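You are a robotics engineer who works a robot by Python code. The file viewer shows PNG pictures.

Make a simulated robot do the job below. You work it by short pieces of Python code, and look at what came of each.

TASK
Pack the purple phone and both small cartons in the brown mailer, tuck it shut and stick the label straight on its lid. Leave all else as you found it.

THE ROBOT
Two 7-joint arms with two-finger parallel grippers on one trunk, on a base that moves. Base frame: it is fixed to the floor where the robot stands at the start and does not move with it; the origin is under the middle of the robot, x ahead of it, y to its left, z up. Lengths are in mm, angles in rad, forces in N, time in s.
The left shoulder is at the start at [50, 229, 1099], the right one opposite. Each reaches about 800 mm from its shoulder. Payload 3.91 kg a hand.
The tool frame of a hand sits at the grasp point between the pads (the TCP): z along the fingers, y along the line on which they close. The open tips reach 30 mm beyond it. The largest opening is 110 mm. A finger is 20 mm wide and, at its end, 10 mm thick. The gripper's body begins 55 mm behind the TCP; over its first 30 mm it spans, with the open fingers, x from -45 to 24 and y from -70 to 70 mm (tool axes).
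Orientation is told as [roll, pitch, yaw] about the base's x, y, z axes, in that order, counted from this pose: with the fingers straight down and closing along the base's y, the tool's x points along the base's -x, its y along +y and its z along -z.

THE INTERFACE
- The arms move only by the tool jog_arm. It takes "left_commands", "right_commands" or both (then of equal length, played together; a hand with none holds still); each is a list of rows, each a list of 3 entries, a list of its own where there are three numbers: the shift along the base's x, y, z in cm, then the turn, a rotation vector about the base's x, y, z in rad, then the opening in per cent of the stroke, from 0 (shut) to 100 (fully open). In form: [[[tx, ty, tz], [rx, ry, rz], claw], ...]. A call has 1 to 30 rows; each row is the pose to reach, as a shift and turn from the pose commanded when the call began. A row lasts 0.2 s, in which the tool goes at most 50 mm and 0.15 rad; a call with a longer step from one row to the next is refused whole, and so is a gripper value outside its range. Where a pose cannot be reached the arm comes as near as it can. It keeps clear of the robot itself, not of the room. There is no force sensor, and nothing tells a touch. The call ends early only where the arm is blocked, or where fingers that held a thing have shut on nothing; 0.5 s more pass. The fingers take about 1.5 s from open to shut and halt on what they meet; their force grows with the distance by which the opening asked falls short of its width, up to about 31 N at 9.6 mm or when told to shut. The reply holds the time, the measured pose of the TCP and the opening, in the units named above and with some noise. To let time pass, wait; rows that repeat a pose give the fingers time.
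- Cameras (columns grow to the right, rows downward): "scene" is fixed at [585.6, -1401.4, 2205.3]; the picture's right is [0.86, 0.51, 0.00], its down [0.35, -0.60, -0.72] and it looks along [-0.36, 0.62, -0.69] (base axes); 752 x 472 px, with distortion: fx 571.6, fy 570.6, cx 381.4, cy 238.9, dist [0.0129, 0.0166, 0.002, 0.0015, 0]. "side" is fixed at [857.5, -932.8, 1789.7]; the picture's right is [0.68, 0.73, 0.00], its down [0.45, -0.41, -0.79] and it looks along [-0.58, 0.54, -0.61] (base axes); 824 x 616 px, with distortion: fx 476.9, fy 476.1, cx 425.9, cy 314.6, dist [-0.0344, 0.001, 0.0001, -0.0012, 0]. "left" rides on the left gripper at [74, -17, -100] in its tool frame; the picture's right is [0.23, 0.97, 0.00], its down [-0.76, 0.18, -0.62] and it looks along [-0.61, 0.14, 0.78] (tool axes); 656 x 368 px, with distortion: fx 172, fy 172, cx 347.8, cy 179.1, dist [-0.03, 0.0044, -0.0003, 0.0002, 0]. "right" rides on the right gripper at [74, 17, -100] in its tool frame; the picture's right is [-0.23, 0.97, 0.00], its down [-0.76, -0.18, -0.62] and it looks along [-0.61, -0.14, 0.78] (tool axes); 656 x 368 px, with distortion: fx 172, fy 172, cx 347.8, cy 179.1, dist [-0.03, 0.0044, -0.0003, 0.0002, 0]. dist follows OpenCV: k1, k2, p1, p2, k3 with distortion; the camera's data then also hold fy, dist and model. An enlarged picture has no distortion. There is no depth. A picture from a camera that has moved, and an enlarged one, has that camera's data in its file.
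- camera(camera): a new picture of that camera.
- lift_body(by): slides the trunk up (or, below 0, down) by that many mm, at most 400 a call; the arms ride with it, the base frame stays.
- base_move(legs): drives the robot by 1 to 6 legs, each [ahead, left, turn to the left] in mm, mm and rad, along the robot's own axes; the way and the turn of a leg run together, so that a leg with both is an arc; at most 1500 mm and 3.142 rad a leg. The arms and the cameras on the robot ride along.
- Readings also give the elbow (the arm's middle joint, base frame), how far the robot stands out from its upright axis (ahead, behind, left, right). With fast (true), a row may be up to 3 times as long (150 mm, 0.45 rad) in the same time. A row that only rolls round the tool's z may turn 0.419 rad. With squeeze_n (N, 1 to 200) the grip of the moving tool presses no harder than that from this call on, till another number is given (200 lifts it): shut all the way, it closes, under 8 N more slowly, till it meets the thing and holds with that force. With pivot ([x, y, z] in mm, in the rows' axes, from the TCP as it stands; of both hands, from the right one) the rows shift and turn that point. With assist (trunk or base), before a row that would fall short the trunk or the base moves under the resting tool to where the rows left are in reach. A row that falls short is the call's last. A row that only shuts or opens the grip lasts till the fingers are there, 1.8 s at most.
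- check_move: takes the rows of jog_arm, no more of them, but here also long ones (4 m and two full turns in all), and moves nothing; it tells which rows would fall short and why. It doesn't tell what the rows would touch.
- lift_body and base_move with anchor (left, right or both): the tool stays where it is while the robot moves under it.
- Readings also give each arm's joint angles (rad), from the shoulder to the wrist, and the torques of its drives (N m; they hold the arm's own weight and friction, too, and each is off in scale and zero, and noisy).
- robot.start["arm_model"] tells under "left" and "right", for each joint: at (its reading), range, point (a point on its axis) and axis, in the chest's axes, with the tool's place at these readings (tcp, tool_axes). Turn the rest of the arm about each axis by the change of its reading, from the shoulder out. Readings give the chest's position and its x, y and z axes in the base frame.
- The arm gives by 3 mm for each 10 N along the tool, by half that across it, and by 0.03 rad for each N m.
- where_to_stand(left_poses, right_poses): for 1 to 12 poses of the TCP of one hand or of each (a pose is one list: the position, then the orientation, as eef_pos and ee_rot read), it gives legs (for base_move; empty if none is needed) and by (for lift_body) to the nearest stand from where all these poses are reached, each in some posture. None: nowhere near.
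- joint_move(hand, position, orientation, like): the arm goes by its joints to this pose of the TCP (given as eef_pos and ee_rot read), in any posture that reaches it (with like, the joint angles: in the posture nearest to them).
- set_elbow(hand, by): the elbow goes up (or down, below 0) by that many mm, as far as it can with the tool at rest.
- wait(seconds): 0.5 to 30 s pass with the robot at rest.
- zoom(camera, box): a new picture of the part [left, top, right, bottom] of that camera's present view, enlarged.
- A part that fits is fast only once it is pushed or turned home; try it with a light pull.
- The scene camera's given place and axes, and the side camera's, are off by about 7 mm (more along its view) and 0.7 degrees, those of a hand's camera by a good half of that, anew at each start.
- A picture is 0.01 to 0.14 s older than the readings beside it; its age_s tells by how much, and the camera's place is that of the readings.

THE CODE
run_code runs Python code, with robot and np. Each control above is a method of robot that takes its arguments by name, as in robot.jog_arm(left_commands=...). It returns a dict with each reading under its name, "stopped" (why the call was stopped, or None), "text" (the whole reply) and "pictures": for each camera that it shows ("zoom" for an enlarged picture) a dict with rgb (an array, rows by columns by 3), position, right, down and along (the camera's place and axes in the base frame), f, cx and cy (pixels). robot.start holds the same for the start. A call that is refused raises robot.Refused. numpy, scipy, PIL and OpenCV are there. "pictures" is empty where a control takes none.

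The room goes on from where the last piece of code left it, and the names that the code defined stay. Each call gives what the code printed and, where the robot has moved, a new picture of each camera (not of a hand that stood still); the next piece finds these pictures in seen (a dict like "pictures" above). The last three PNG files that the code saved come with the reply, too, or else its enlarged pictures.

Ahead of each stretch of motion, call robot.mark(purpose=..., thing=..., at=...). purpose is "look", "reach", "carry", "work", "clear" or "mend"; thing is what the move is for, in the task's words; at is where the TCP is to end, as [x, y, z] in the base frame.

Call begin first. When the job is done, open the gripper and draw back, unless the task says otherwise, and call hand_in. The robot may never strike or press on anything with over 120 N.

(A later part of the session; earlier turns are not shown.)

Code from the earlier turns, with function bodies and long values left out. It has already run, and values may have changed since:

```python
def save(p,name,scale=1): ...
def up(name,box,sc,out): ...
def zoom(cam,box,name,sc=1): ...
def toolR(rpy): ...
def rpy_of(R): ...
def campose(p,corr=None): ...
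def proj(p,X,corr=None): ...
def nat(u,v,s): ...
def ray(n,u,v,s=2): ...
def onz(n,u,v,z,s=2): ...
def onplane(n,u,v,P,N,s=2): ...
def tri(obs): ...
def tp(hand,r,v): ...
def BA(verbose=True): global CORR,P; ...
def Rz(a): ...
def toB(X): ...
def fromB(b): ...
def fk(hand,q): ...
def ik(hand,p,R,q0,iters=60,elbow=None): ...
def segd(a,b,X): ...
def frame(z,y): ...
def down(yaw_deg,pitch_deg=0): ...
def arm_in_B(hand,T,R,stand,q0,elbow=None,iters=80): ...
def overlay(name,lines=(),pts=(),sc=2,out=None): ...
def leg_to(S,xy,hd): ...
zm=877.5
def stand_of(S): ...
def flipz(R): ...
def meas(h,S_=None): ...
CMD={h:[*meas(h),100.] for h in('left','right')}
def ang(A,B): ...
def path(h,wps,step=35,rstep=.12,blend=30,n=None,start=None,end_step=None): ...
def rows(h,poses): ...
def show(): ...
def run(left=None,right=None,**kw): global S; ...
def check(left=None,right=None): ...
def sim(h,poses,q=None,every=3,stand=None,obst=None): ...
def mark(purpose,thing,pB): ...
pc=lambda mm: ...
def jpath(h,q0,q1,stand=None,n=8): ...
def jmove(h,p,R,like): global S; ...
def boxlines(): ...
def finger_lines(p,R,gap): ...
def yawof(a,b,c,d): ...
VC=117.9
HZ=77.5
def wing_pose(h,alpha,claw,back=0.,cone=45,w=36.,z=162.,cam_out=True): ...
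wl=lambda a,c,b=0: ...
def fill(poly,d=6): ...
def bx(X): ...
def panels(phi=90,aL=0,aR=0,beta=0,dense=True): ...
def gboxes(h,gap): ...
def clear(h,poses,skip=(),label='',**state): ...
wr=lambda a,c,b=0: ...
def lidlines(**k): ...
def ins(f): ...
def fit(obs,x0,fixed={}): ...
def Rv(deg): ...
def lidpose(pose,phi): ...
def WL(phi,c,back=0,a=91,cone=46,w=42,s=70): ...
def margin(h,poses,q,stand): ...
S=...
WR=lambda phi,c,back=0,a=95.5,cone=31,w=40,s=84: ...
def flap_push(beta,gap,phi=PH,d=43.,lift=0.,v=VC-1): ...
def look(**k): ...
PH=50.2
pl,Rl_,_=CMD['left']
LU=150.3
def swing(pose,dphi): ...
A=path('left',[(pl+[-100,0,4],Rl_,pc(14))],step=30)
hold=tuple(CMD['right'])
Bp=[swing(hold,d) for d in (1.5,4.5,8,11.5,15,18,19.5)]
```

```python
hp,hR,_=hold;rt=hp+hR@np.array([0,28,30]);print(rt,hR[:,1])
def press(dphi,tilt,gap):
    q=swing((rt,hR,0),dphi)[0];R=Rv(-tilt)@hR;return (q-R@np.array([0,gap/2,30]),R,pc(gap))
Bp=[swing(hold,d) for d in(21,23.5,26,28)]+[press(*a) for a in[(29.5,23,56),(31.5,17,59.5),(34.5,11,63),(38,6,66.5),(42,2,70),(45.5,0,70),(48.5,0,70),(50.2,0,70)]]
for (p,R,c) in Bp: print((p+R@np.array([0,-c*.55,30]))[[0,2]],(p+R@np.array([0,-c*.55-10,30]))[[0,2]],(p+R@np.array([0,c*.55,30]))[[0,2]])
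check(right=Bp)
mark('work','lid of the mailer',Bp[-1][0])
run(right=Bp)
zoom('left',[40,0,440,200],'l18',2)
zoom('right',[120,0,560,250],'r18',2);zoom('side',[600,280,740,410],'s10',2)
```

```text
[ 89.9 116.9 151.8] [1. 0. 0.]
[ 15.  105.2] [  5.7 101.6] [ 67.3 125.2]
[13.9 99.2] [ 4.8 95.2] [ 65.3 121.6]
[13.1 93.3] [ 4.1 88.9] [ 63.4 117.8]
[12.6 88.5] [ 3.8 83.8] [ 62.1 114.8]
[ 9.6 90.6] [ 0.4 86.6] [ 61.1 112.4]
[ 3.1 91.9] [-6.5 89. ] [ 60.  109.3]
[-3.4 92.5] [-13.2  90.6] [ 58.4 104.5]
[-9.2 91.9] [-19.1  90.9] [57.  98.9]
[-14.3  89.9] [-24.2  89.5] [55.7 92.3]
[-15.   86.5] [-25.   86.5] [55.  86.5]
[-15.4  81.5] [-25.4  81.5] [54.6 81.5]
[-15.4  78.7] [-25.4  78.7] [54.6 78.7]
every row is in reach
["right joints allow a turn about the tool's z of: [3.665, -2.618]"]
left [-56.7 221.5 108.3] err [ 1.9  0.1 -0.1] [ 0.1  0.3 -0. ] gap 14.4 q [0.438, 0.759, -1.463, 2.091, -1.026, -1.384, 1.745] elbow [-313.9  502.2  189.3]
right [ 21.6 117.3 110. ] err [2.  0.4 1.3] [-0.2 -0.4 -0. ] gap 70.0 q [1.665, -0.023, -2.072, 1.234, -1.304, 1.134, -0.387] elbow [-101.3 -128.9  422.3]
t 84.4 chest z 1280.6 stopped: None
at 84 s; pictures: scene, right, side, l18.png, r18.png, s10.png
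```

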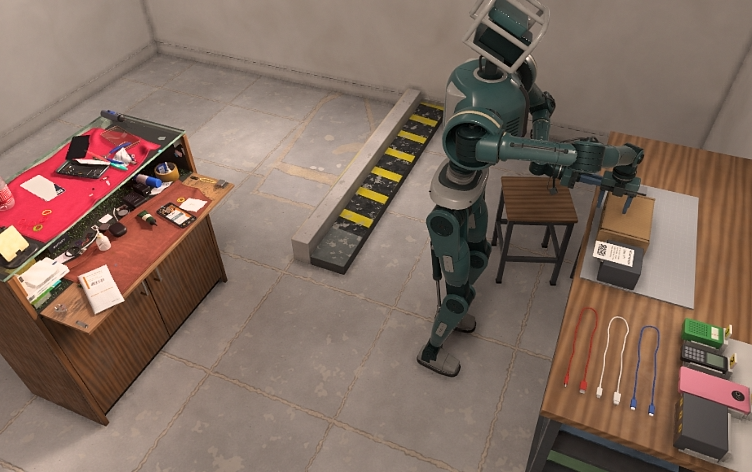

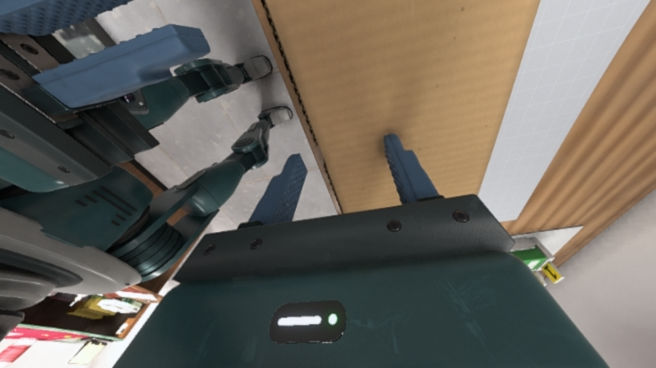

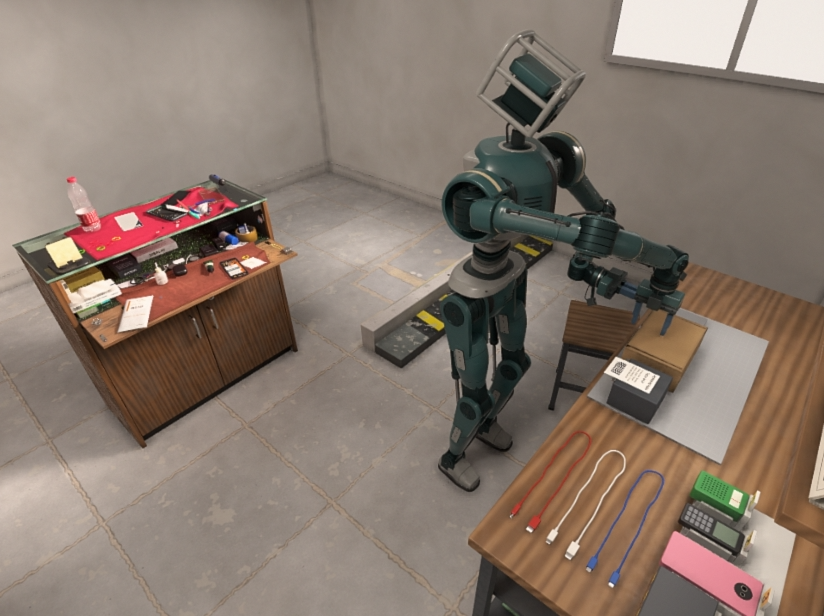

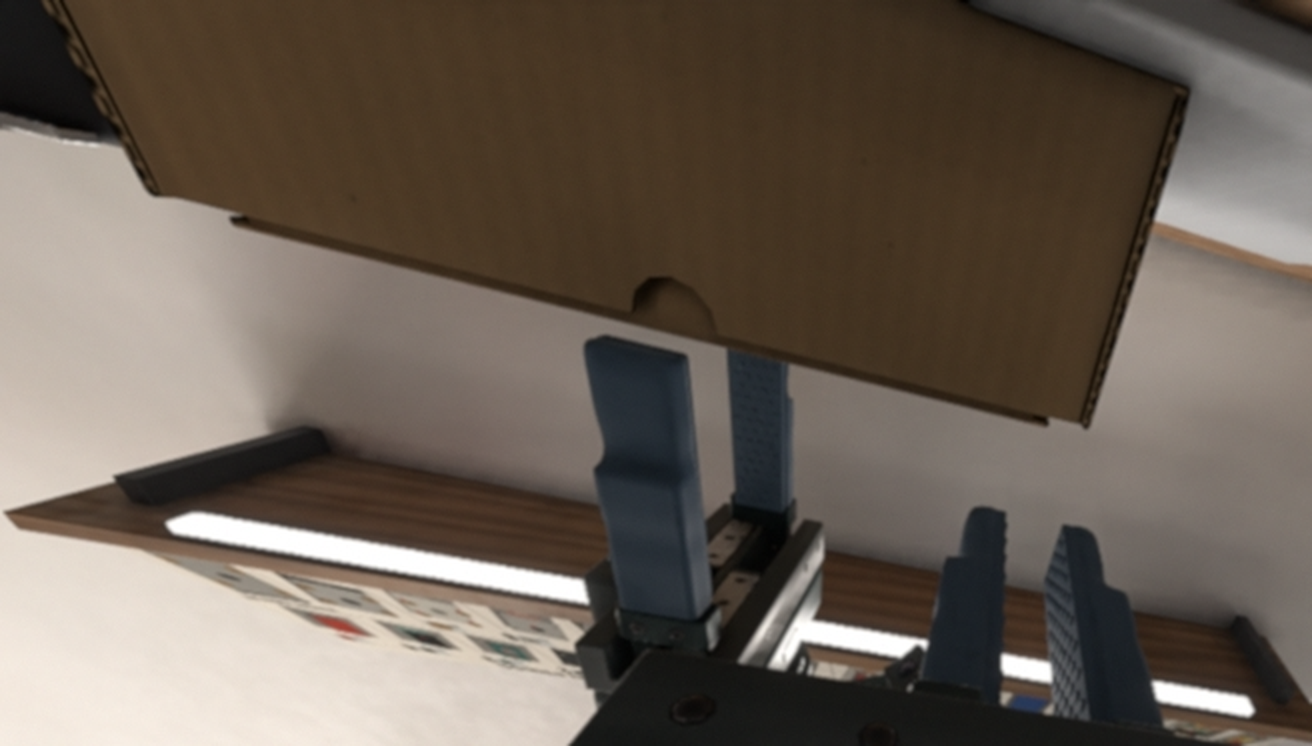

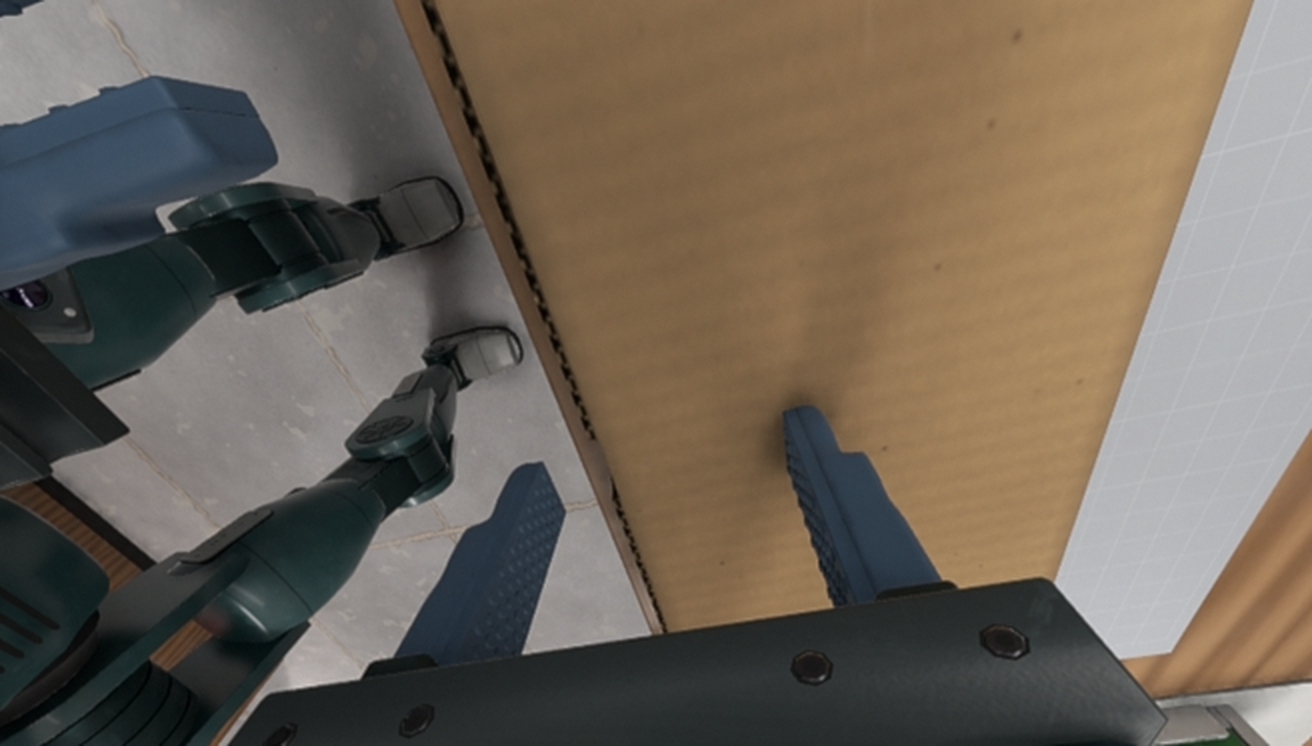

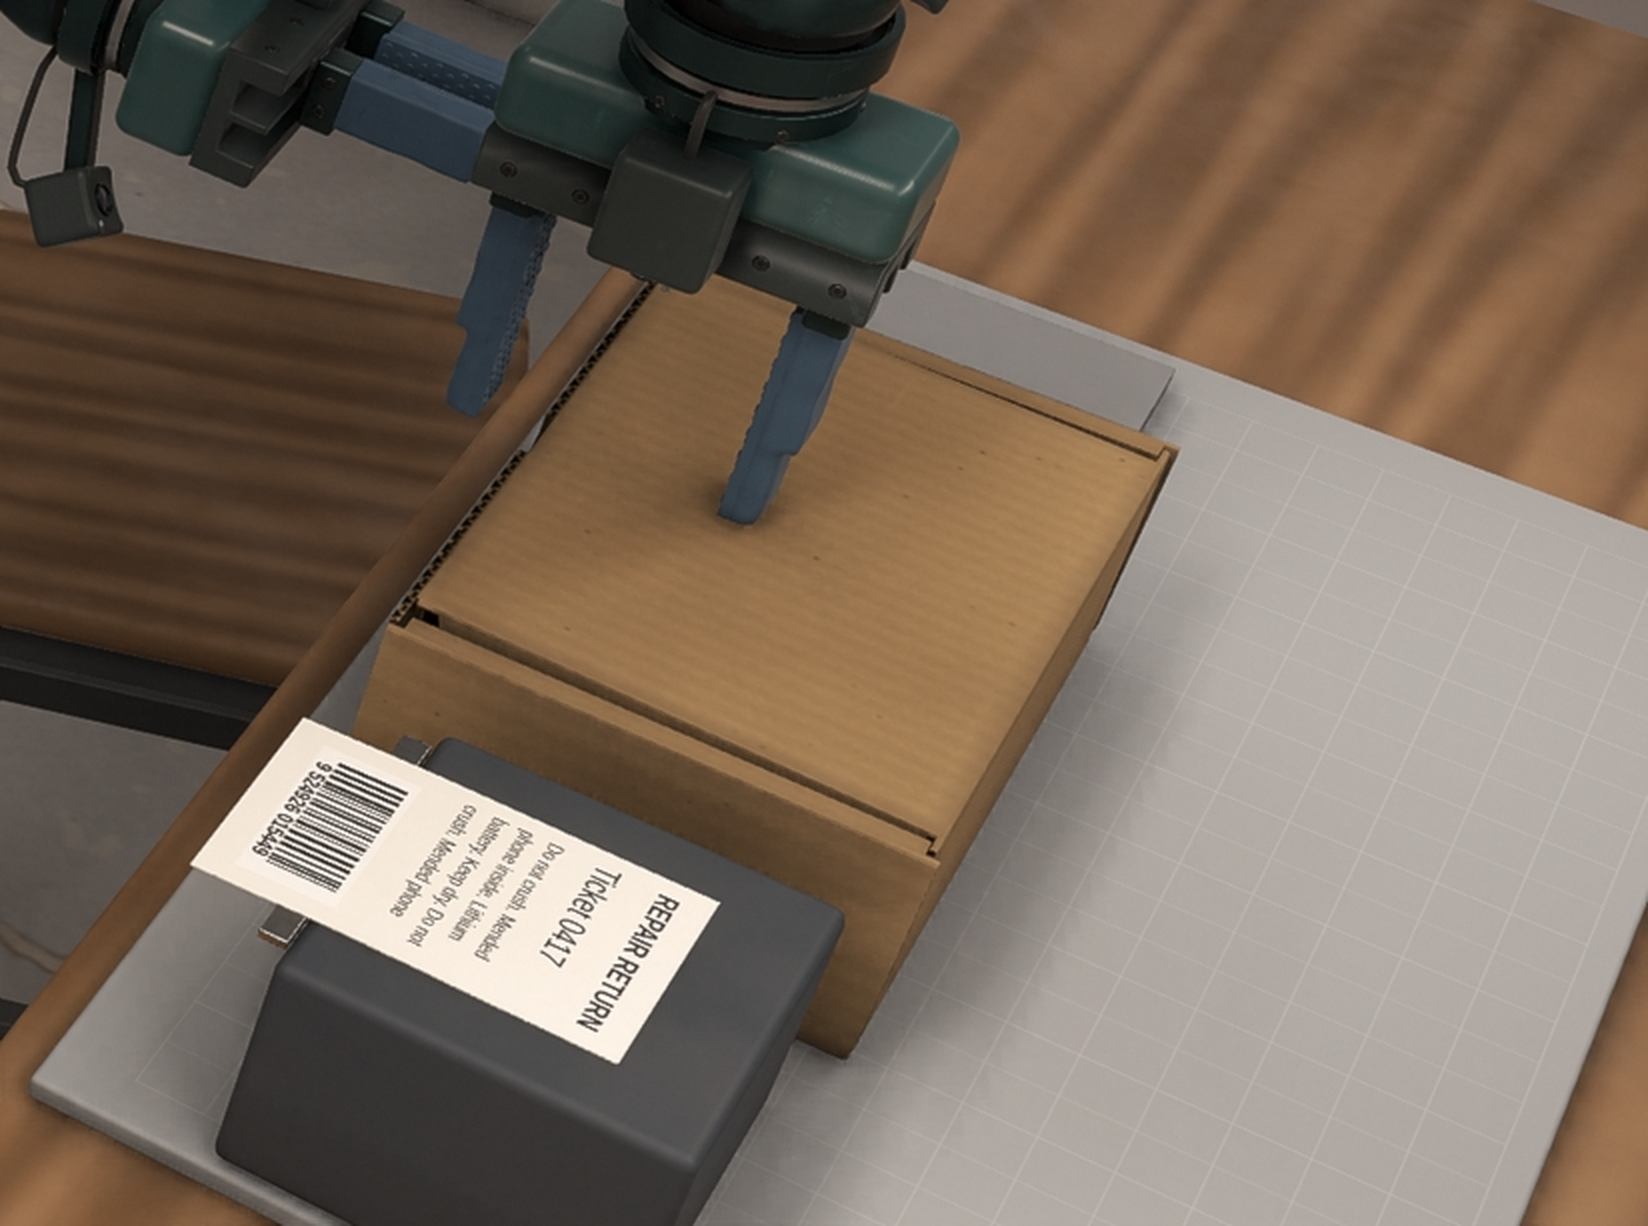

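```python
p,R,c=CMD['right'];t0=np.array(S['right_joint torques'])
mark('work','lid of the mailer',p+[0,0,-3.5])
run(right=[(p+[0,0,-2],R,c),(p+[0,0,-3.5],R,c)]);print(np.array(S['right_joint torques'])-t0)
zoom('left',[40,0,440,200],'l18',2);zoom('side',[600,280,740,410],'s10',2)
```

```text
["right joints allow a turn about the tool's z of: [3.665, -2.618]"]
left [-56.8 221.7 108.3] err [ 1.8  0.3 -0.1] [0.1 0.2 0. ] gap 14.4 q [0.438, 0.759, -1.463, 2.091, -1.026, -1.384, 1.745] elbow [-313.9  502.2  189.3]
right [ 22.  116.7 107.4] err [ 2.5 -0.2  2.2] [-0.1 -0.4  0.1] gap 70.0 q [1.658, -0.023, -2.075, 1.232, -1.307, 1.129, -0.389] elbow [-101.2 -126.6  419.9]
t 85.0 chest z 1280.6 stopped: None
[ 0.   0.4 -0.4  0.  -0.1  0.2  0. ]
at 85 s; pictures: scene, right, side, l18.png, s10.png
```

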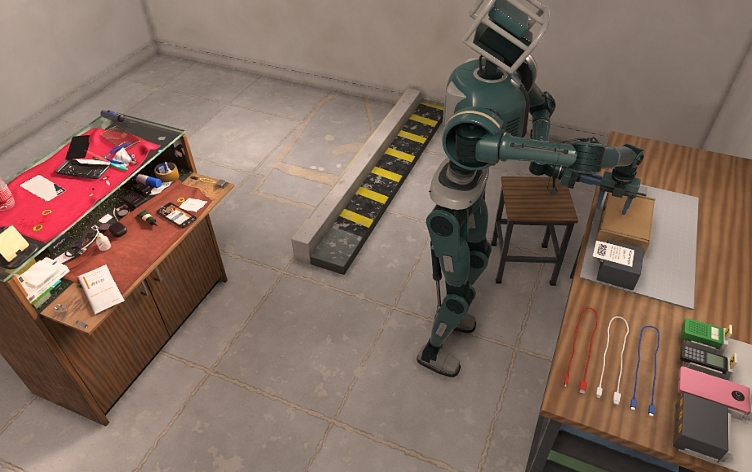

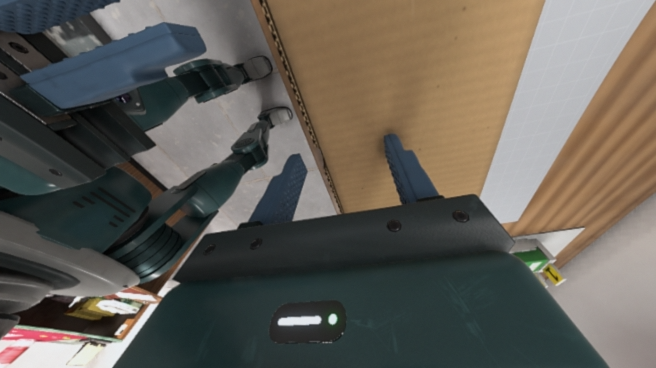

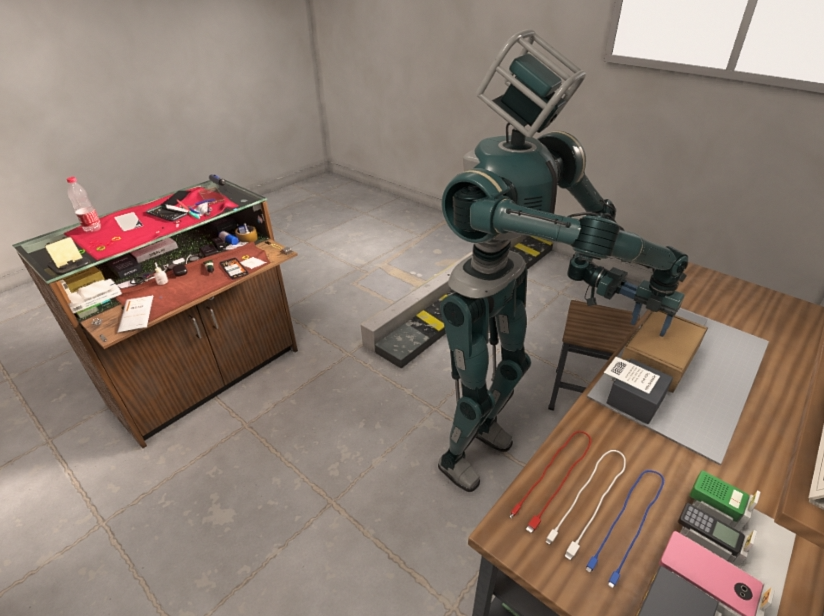

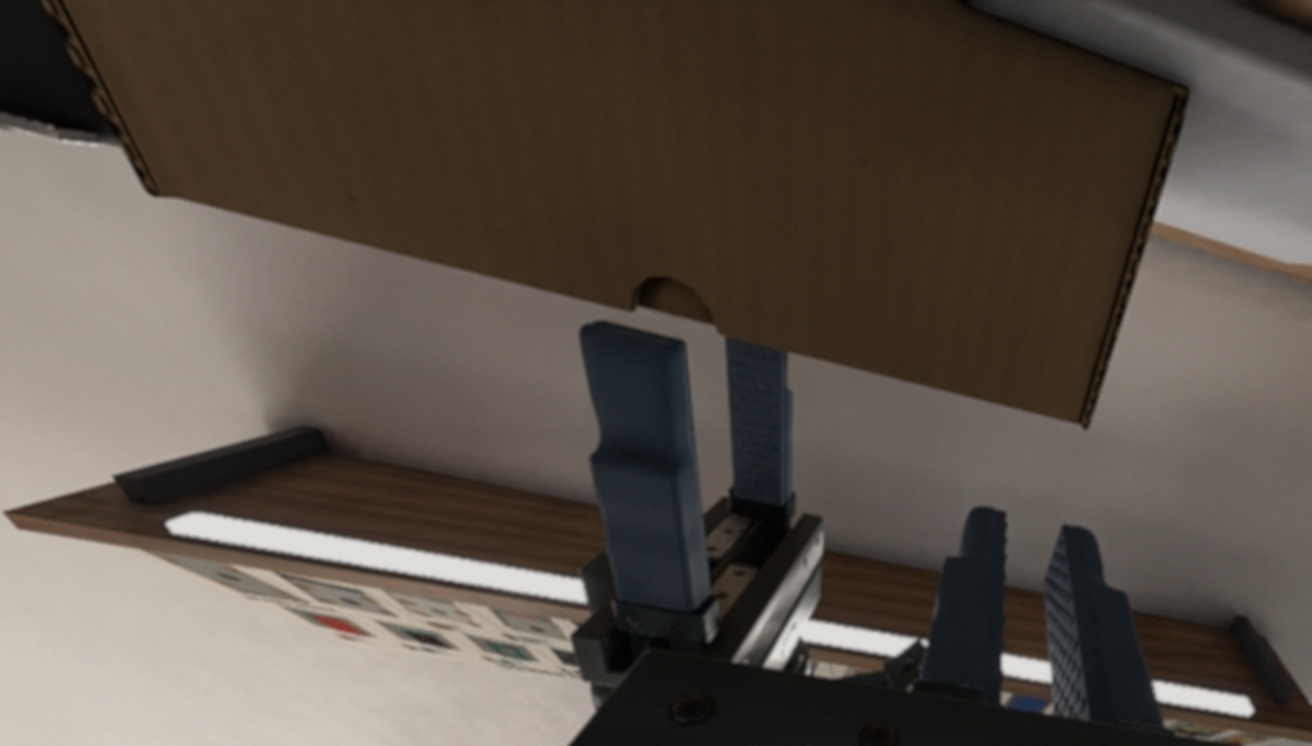

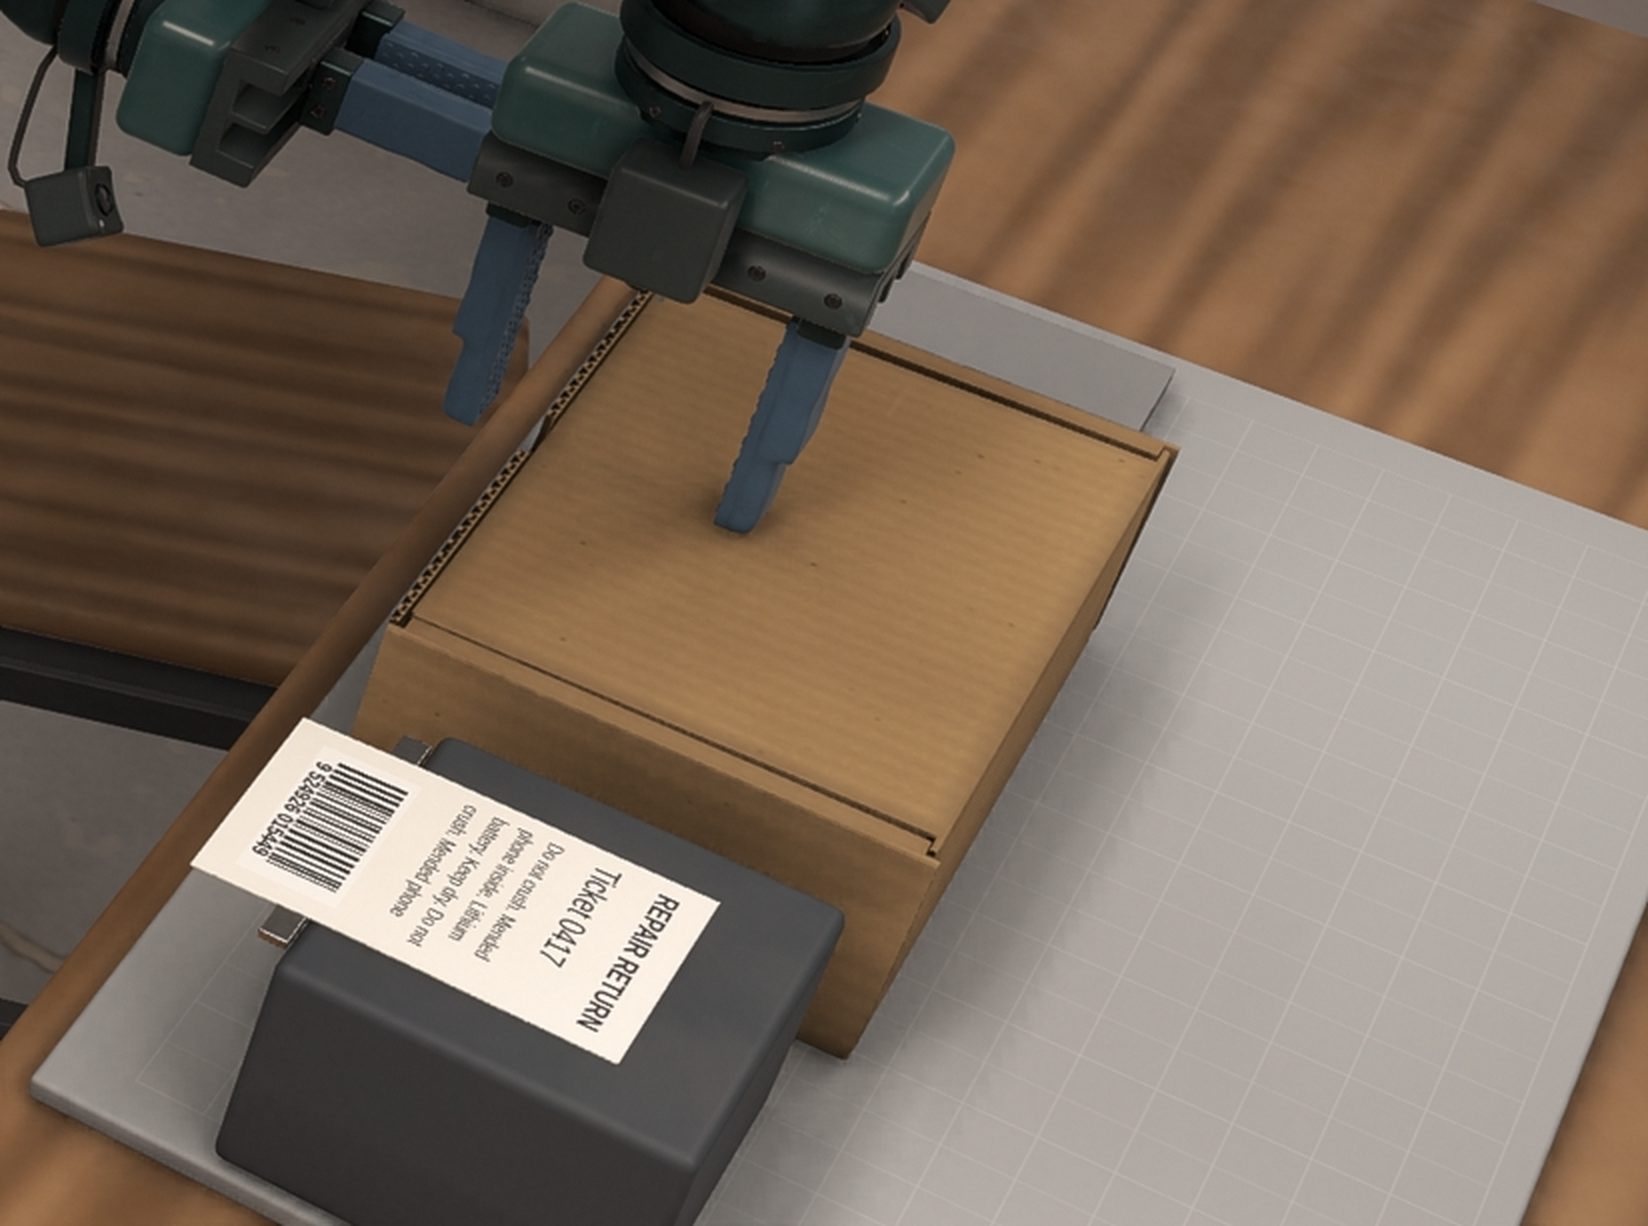

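```python
print([toB(P[k]) for k in('labNR','labNL','labFR','labFL')])
zl=P['labNR'][2]
print('label',[toB(onz('s10',*c,zl)) for c in[(190,865),(304,718),(620,1064),(720,904)]])
print('bar',[toB(onz('s10',*c,zl-1)) for c in[(259,931),(287,942),(404,736),(430,748)]])
def horiz(yaw,pitch): return Rz(np.radians(yaw))@frame([1,0,0],[0,0,1]) if pitch==0 else Rv(pitch)@Rz(np.radians(yaw))@frame([1,0,0],[0,0,1])
def tip(pt,R,c): return (np.array(pt,float)-30*R[:,2],R,c)
LV=(toB(P['labNR'])[1]+toB(P['labNL'])[1])/2;LZ=toB(P['labNR'])[2]
Rr=Rv(-15)@down(-90)
Bp=path('right',[(CMD['right'][0]+[0,0,35],CMD['right'][1],pc(70)),tip([118,117,175],Rr,0)],step=25)
for yw_ in(-15,-25):
    Rh=horiz(yw_,0)
    A=path('left',[tip([-45,60,90],horiz(yw_,0),pc(24)),tip([-40,LV+15,LZ],Rh,pc(24)),tip([17,LV,LZ],Rh,pc(24))],step=35)
    print(yw_,Rh[:,0]);sim('left',A,every=4);check(left=A,right=Bp);clear('left',A,phi=0,aL=90,aR=90,beta=90)
```

```text
[array([  -1. , -126. ,   74.9]), array([ -1.2, -49.7,  75. ]), array([ 113.3, -125.8,   76.5]), array([112.9, -49.4,  76.2])]
label [array([  -1.4, -126.1,   74.9]), array([ -1.4, -49.3,  74.9]), array([ 113.1, -123.8,   74.9]), array([112.8, -48.2,  74.9])]
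bar [array([  22.7, -136.9,   73.9]), array([  30. , -136. ,   73.9]), array([ 22.6, -37.1,  73.9]), array([ 30. , -37.2,  73.9])]
-15 [0.3 1.  0. ]
0 [-59. 216. 108.] err 0 clr 399 elbow [-310.  501.  185.] [0.44, 0.74, -1.48, 2.08, -1.05, -1.39, 1.7]
4 [-64. 171. 102.] err 0 clr 404 elbow [-290.  473.  173.] [0.5, 0.63, -1.59, 2.0, -1.12, -1.42, 1.26]
8 [-68. 127.  97.] err 0 clr 406 elbow [-269.  446.  167.] [0.56, 0.53, -1.68, 1.93, -1.12, -1.42, 0.82]
12 [-73.  82.  92.] err 0 clr 394 elbow [-248.  417.  166.] [0.62, 0.43, -1.76, 1.87, -1.07, -1.41, 0.36]
16 [-71. -23.  80.] err 0 clr 385 elbow [-238.  319.  148.] [0.62, 0.11, -1.75, 1.59, -1.0, -1.41, 0.18]
20 [-12. -80.  75.] err 0 clr 345 elbow [-224.  255.  162.] [0.67, -0.1, -1.69, 1.25, -0.95, -1.26, 0.26]
every row is in reach
 left {'disp': (10.9, 'tip+', 19)}
-25 [0.4 0.9 0. ]
0 [-59. 216. 108.] err 0 clr 399 elbow [-311.  502.  186.] [0.44, 0.75, -1.48, 2.08, -1.06, -1.39, 1.7]
4 [-63. 173. 102.] err 0 clr 401 elbow [-291.  481.  178.] [0.51, 0.66, -1.6, 1.99, -1.16, -1.37, 1.32]
8 [-67. 130.  97.] err 0 clr 400 elbow [-270.  464.  178.] [0.58, 0.6, -1.7, 1.93, -1.19, -1.31, 0.91]
12 [-71.  88.  92.] err 0 clr 390 elbow [-247.  446.  182.] [0.66, 0.53, -1.78, 1.9, -1.13, -1.23, 0.45]
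16 [-69. -16.  80.] err 0 clr 373 elbow [-228.  354.  159.] [0.66, 0.22, -1.77, 1.67, -1.03, -1.23, 0.22]
20 [-10. -75.  75.] err 0 clr 331 elbow [-212.  290.  168.] [0.72, 0.01, -1.71, 1.35, -0.97, -1.1, 0.3]
every row is in reach
 left {'disp': (10.9, 'tip+', 19)}
at 85 s; pictures: scene, side
```

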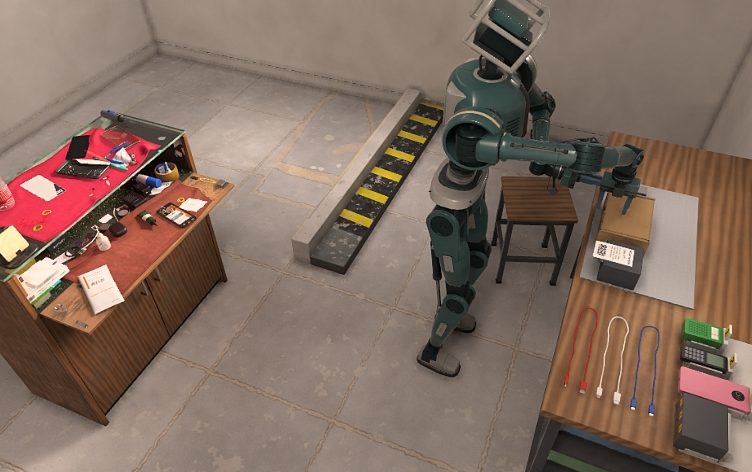

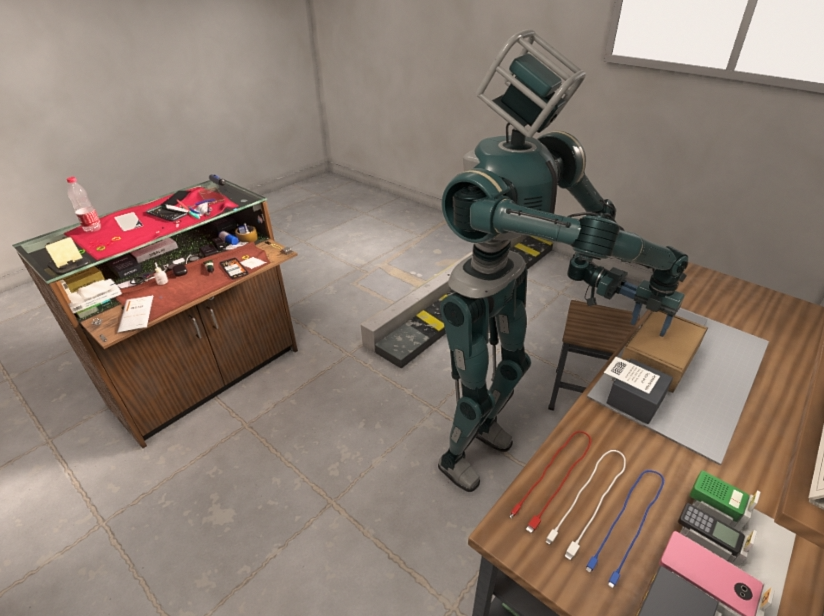

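```python
Rh=horiz(-8,0)
A=[tuple(CMD['left'])]*2+path('left',[tip([-45,50,88],Rh,pc(24)),tip([-32,LV+7,LZ],Rh,pc(24)),tip([-14,LV+4,LZ],Rh,pc(24))],step=38,rstep=.13)
check(left=A+[tip([18,LV,LZ],Rh,0)],right=Bp)
mark('reach','label',A[-1][0])
run(left=A,right=Bp)
lab=[[P[k] for k in('labNR','labNL','labFL','labFR','labNR')]]
zoom('left',[220,30,480,220],'l18',2);overlay('l18',lines=lab);zoom('side',[570,290,740,430],'s10',2);zoom('right',[150,0,530,230],'r18',2)
```

```text
every row is in reach
["left joints allow a turn about the tool's z of: [3.665, -1.396]", "right joints allow a turn about the tool's z of: [3.665, -2.443]"]
left [-41.3 -80.9  75.7] err [ 2.4 -1.2  0.8] [-0.2  0.1  0.1] gap 23.5 q [0.606, -0.161, -1.689, 1.25, -0.965, -1.429, 0.204] elbow [-244.   234.8  151.2]
right [111.6 119.  203.6] err [ 1.4  2.  -0.4] [ 0.2 -0.3  0. ] gap 0.0 q [1.796, -0.052, -2.026, 1.063, -1.375, 1.155, -0.48] elbow [-111.6 -120.8  462.7]
t 89.5 chest z 1278.9 stopped: None
at 89 s; pictures: scene, right, left, side, l18.png, s10.png, r18.png
```

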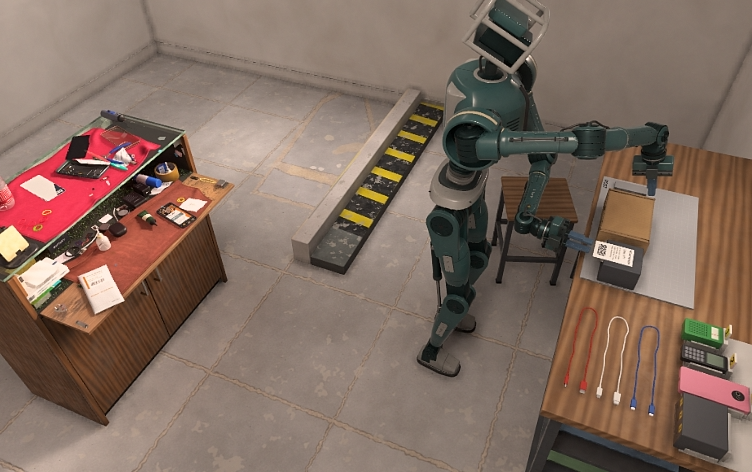

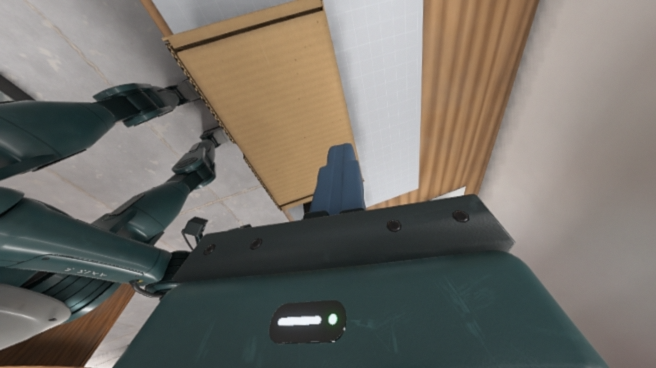

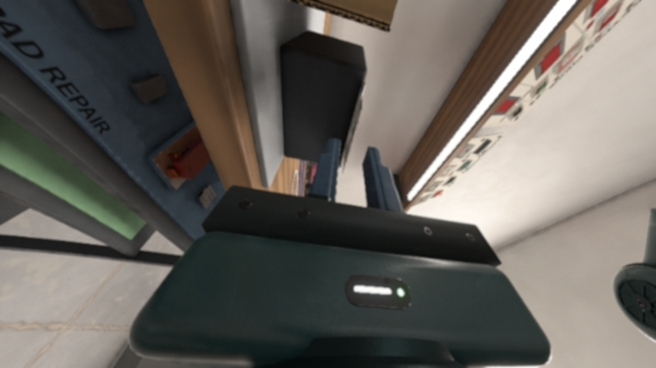

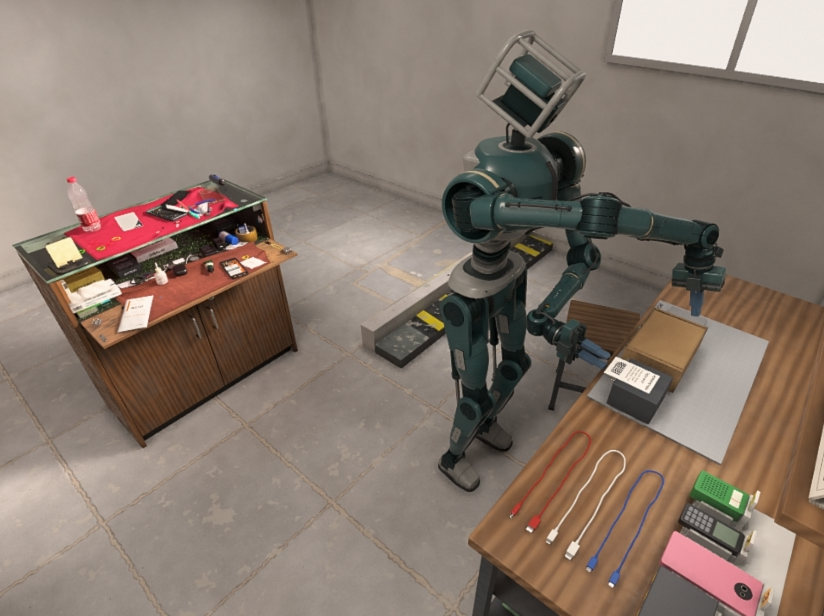

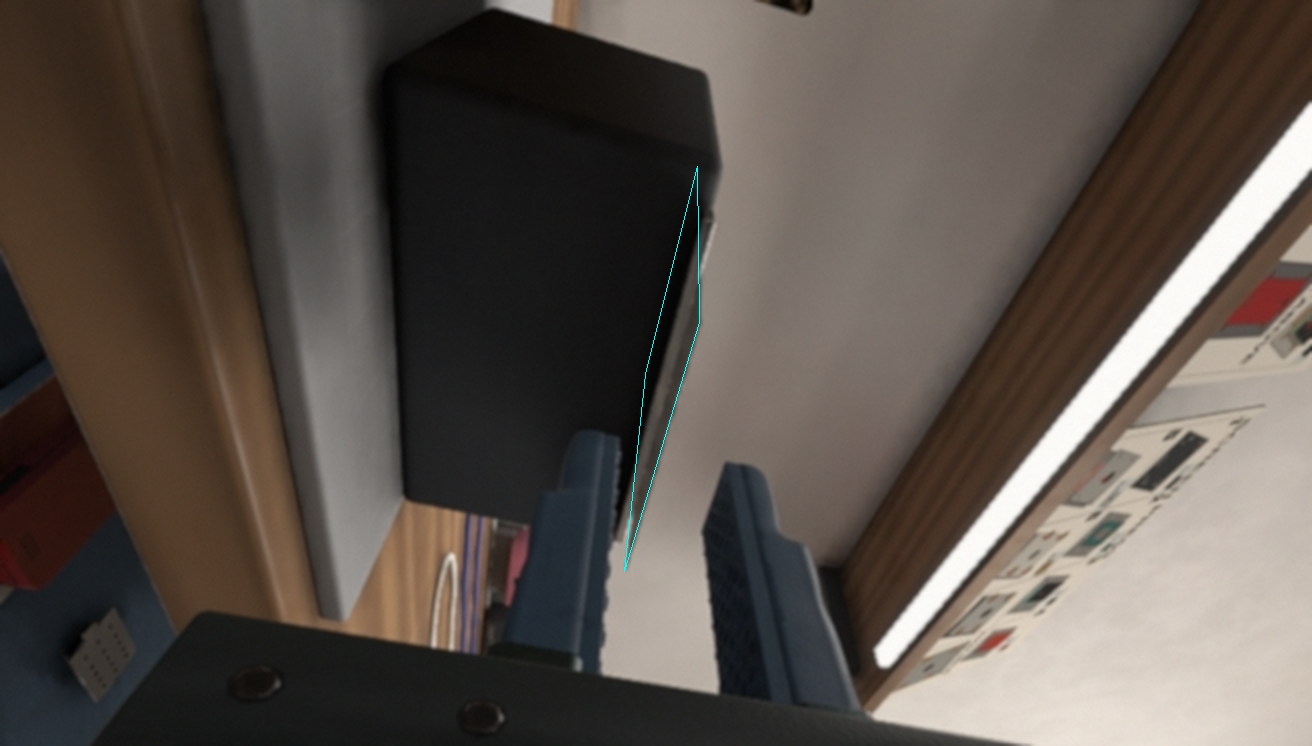

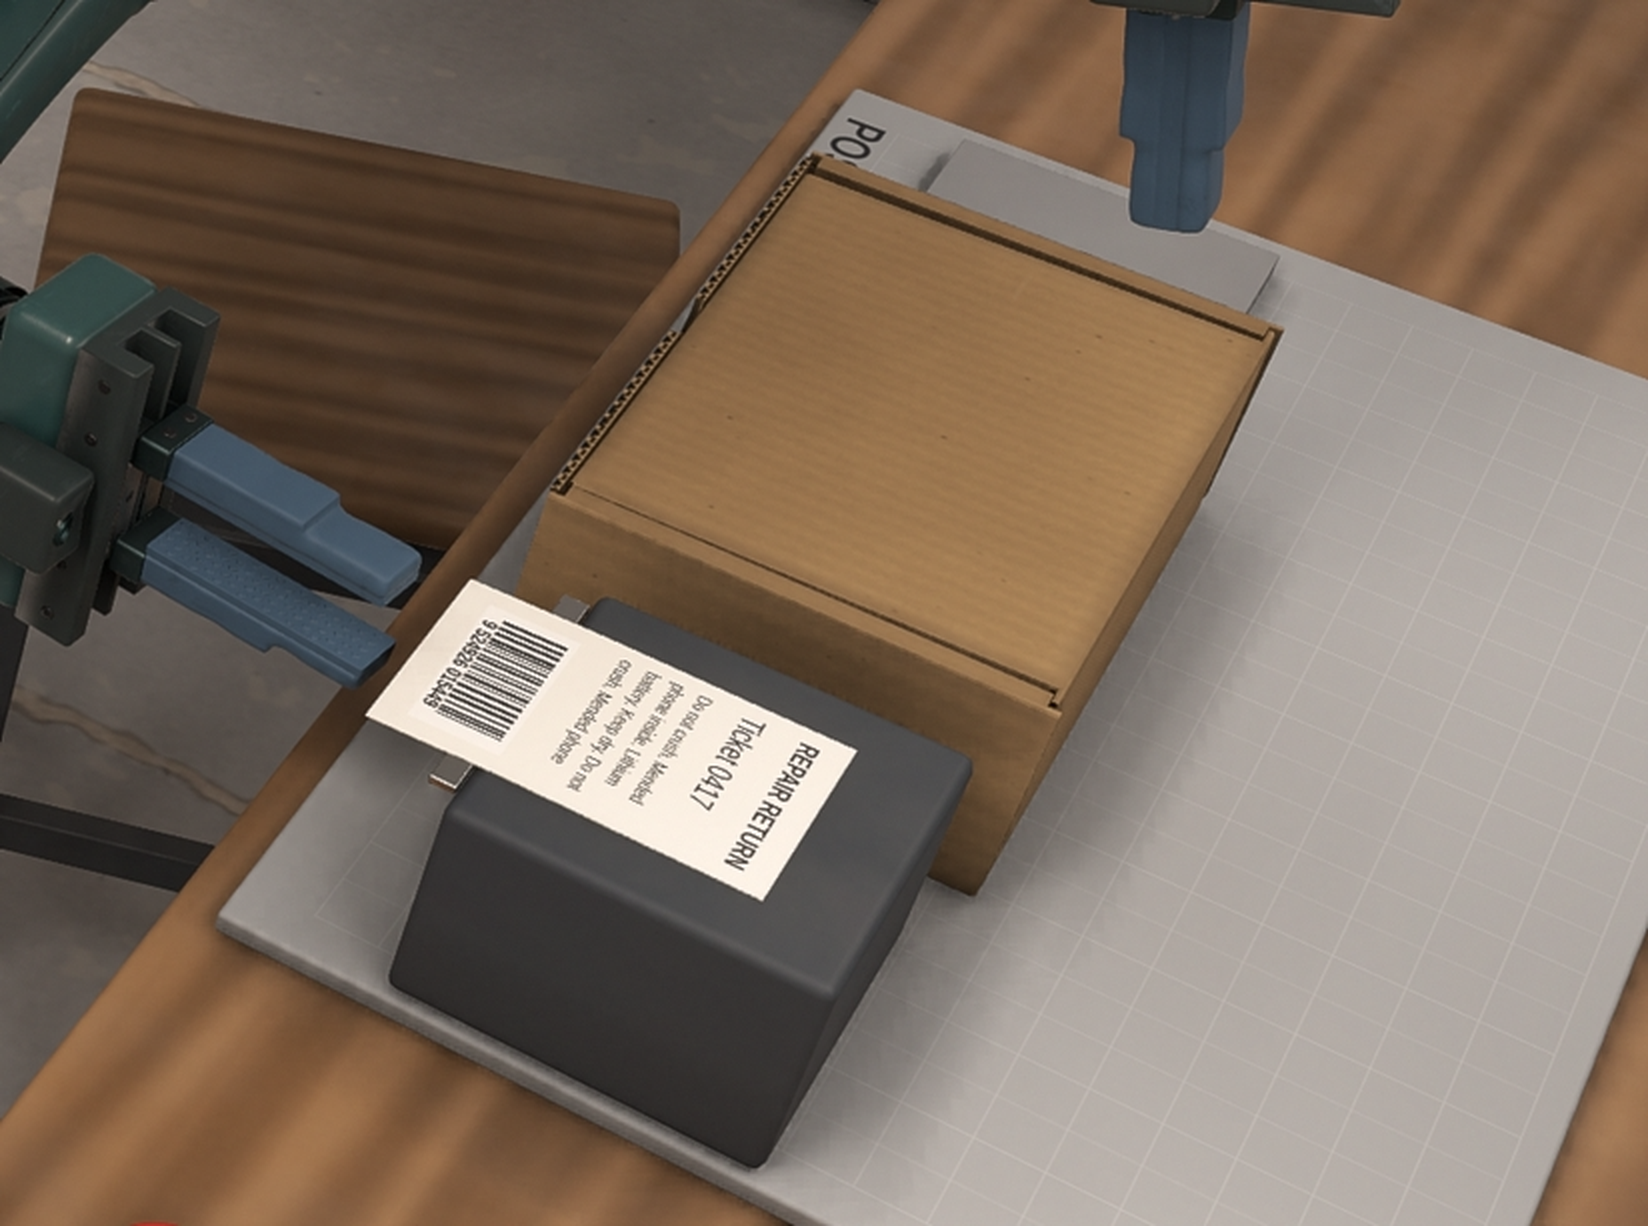

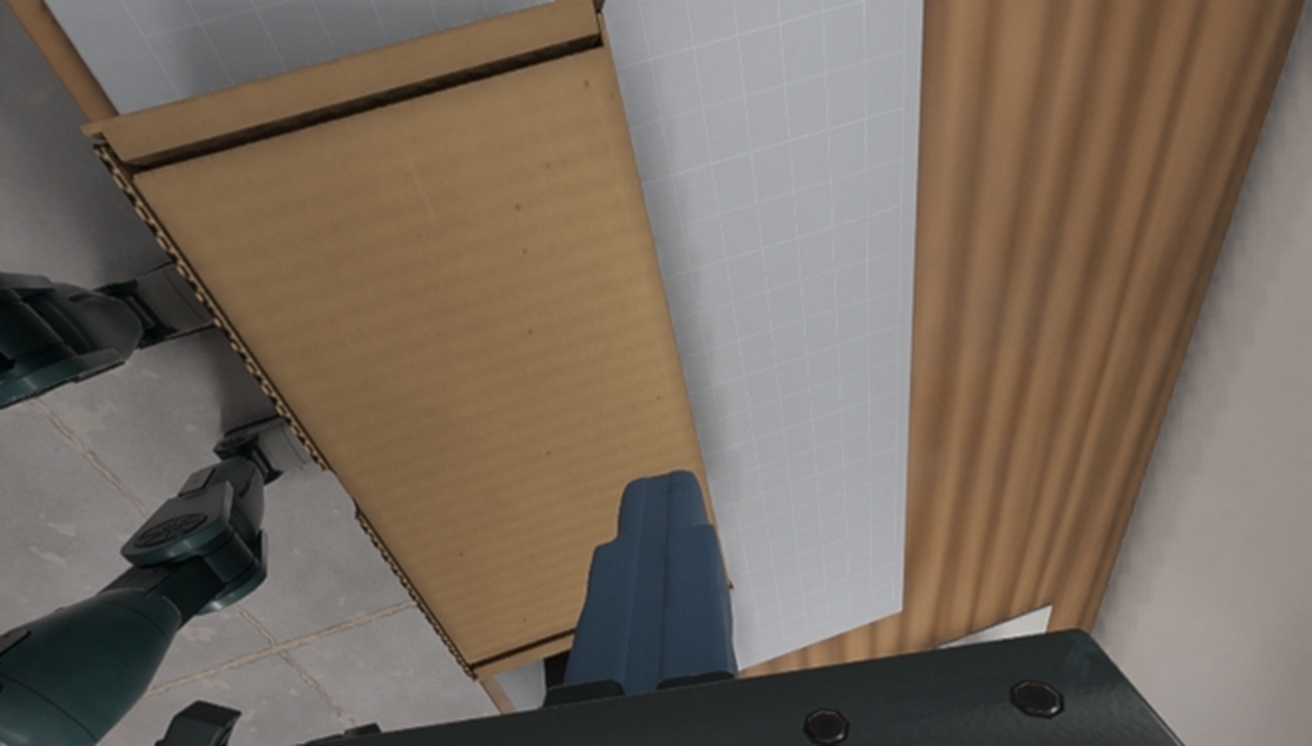

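```python
gl=np.array([16.3,LV+1,75.0])
mark('reach','label',tip(gl,Rh,0)[0])
A=path('left',[tip(gl,Rh,pc(16))],n=4)+[tip(gl,Rh,0)]
run(left=A,squeeze_n=200)
zoom('side',[580,335,680,425],'s10',1);zoom('left',[260,60,440,200],'l18',1)
print([toB(onz('r18',*c,zm+77.3)) for c in[(134,176),(603,48),(474,664),(82,127)]])
```

```text
["left joints allow a turn about the tool's z of: [3.665, -1.745]"]
left [-11.7 -81.7  76. ] err [1.7 1.  1. ] [-0.  -0.   0.1] gap 0.3 q [0.654, -0.182, -1.674, 1.164, -0.929, -1.368, 0.246] elbow [-235.1  231.7  165.7]
right [111.4 119.  203.7] err [ 1.2  2.  -0.3] [ 0.2 -0.3  0. ] gap 0.0 q [1.796, -0.052, -2.028, 1.063, -1.375, 1.155, -0.48] elbow [-111.6 -120.8  462.7]
t 91.1 chest z 1279.2 stopped: None
[array([  5.3, 223.5,  77.3]), array([149.4, 223.5,  77.3]), array([ 6.5,  9.9, 77.3]), array([  1.1, 235.6,  77.3])]
at 91 s; pictures: scene, left, side, s10.png, l18.png
```

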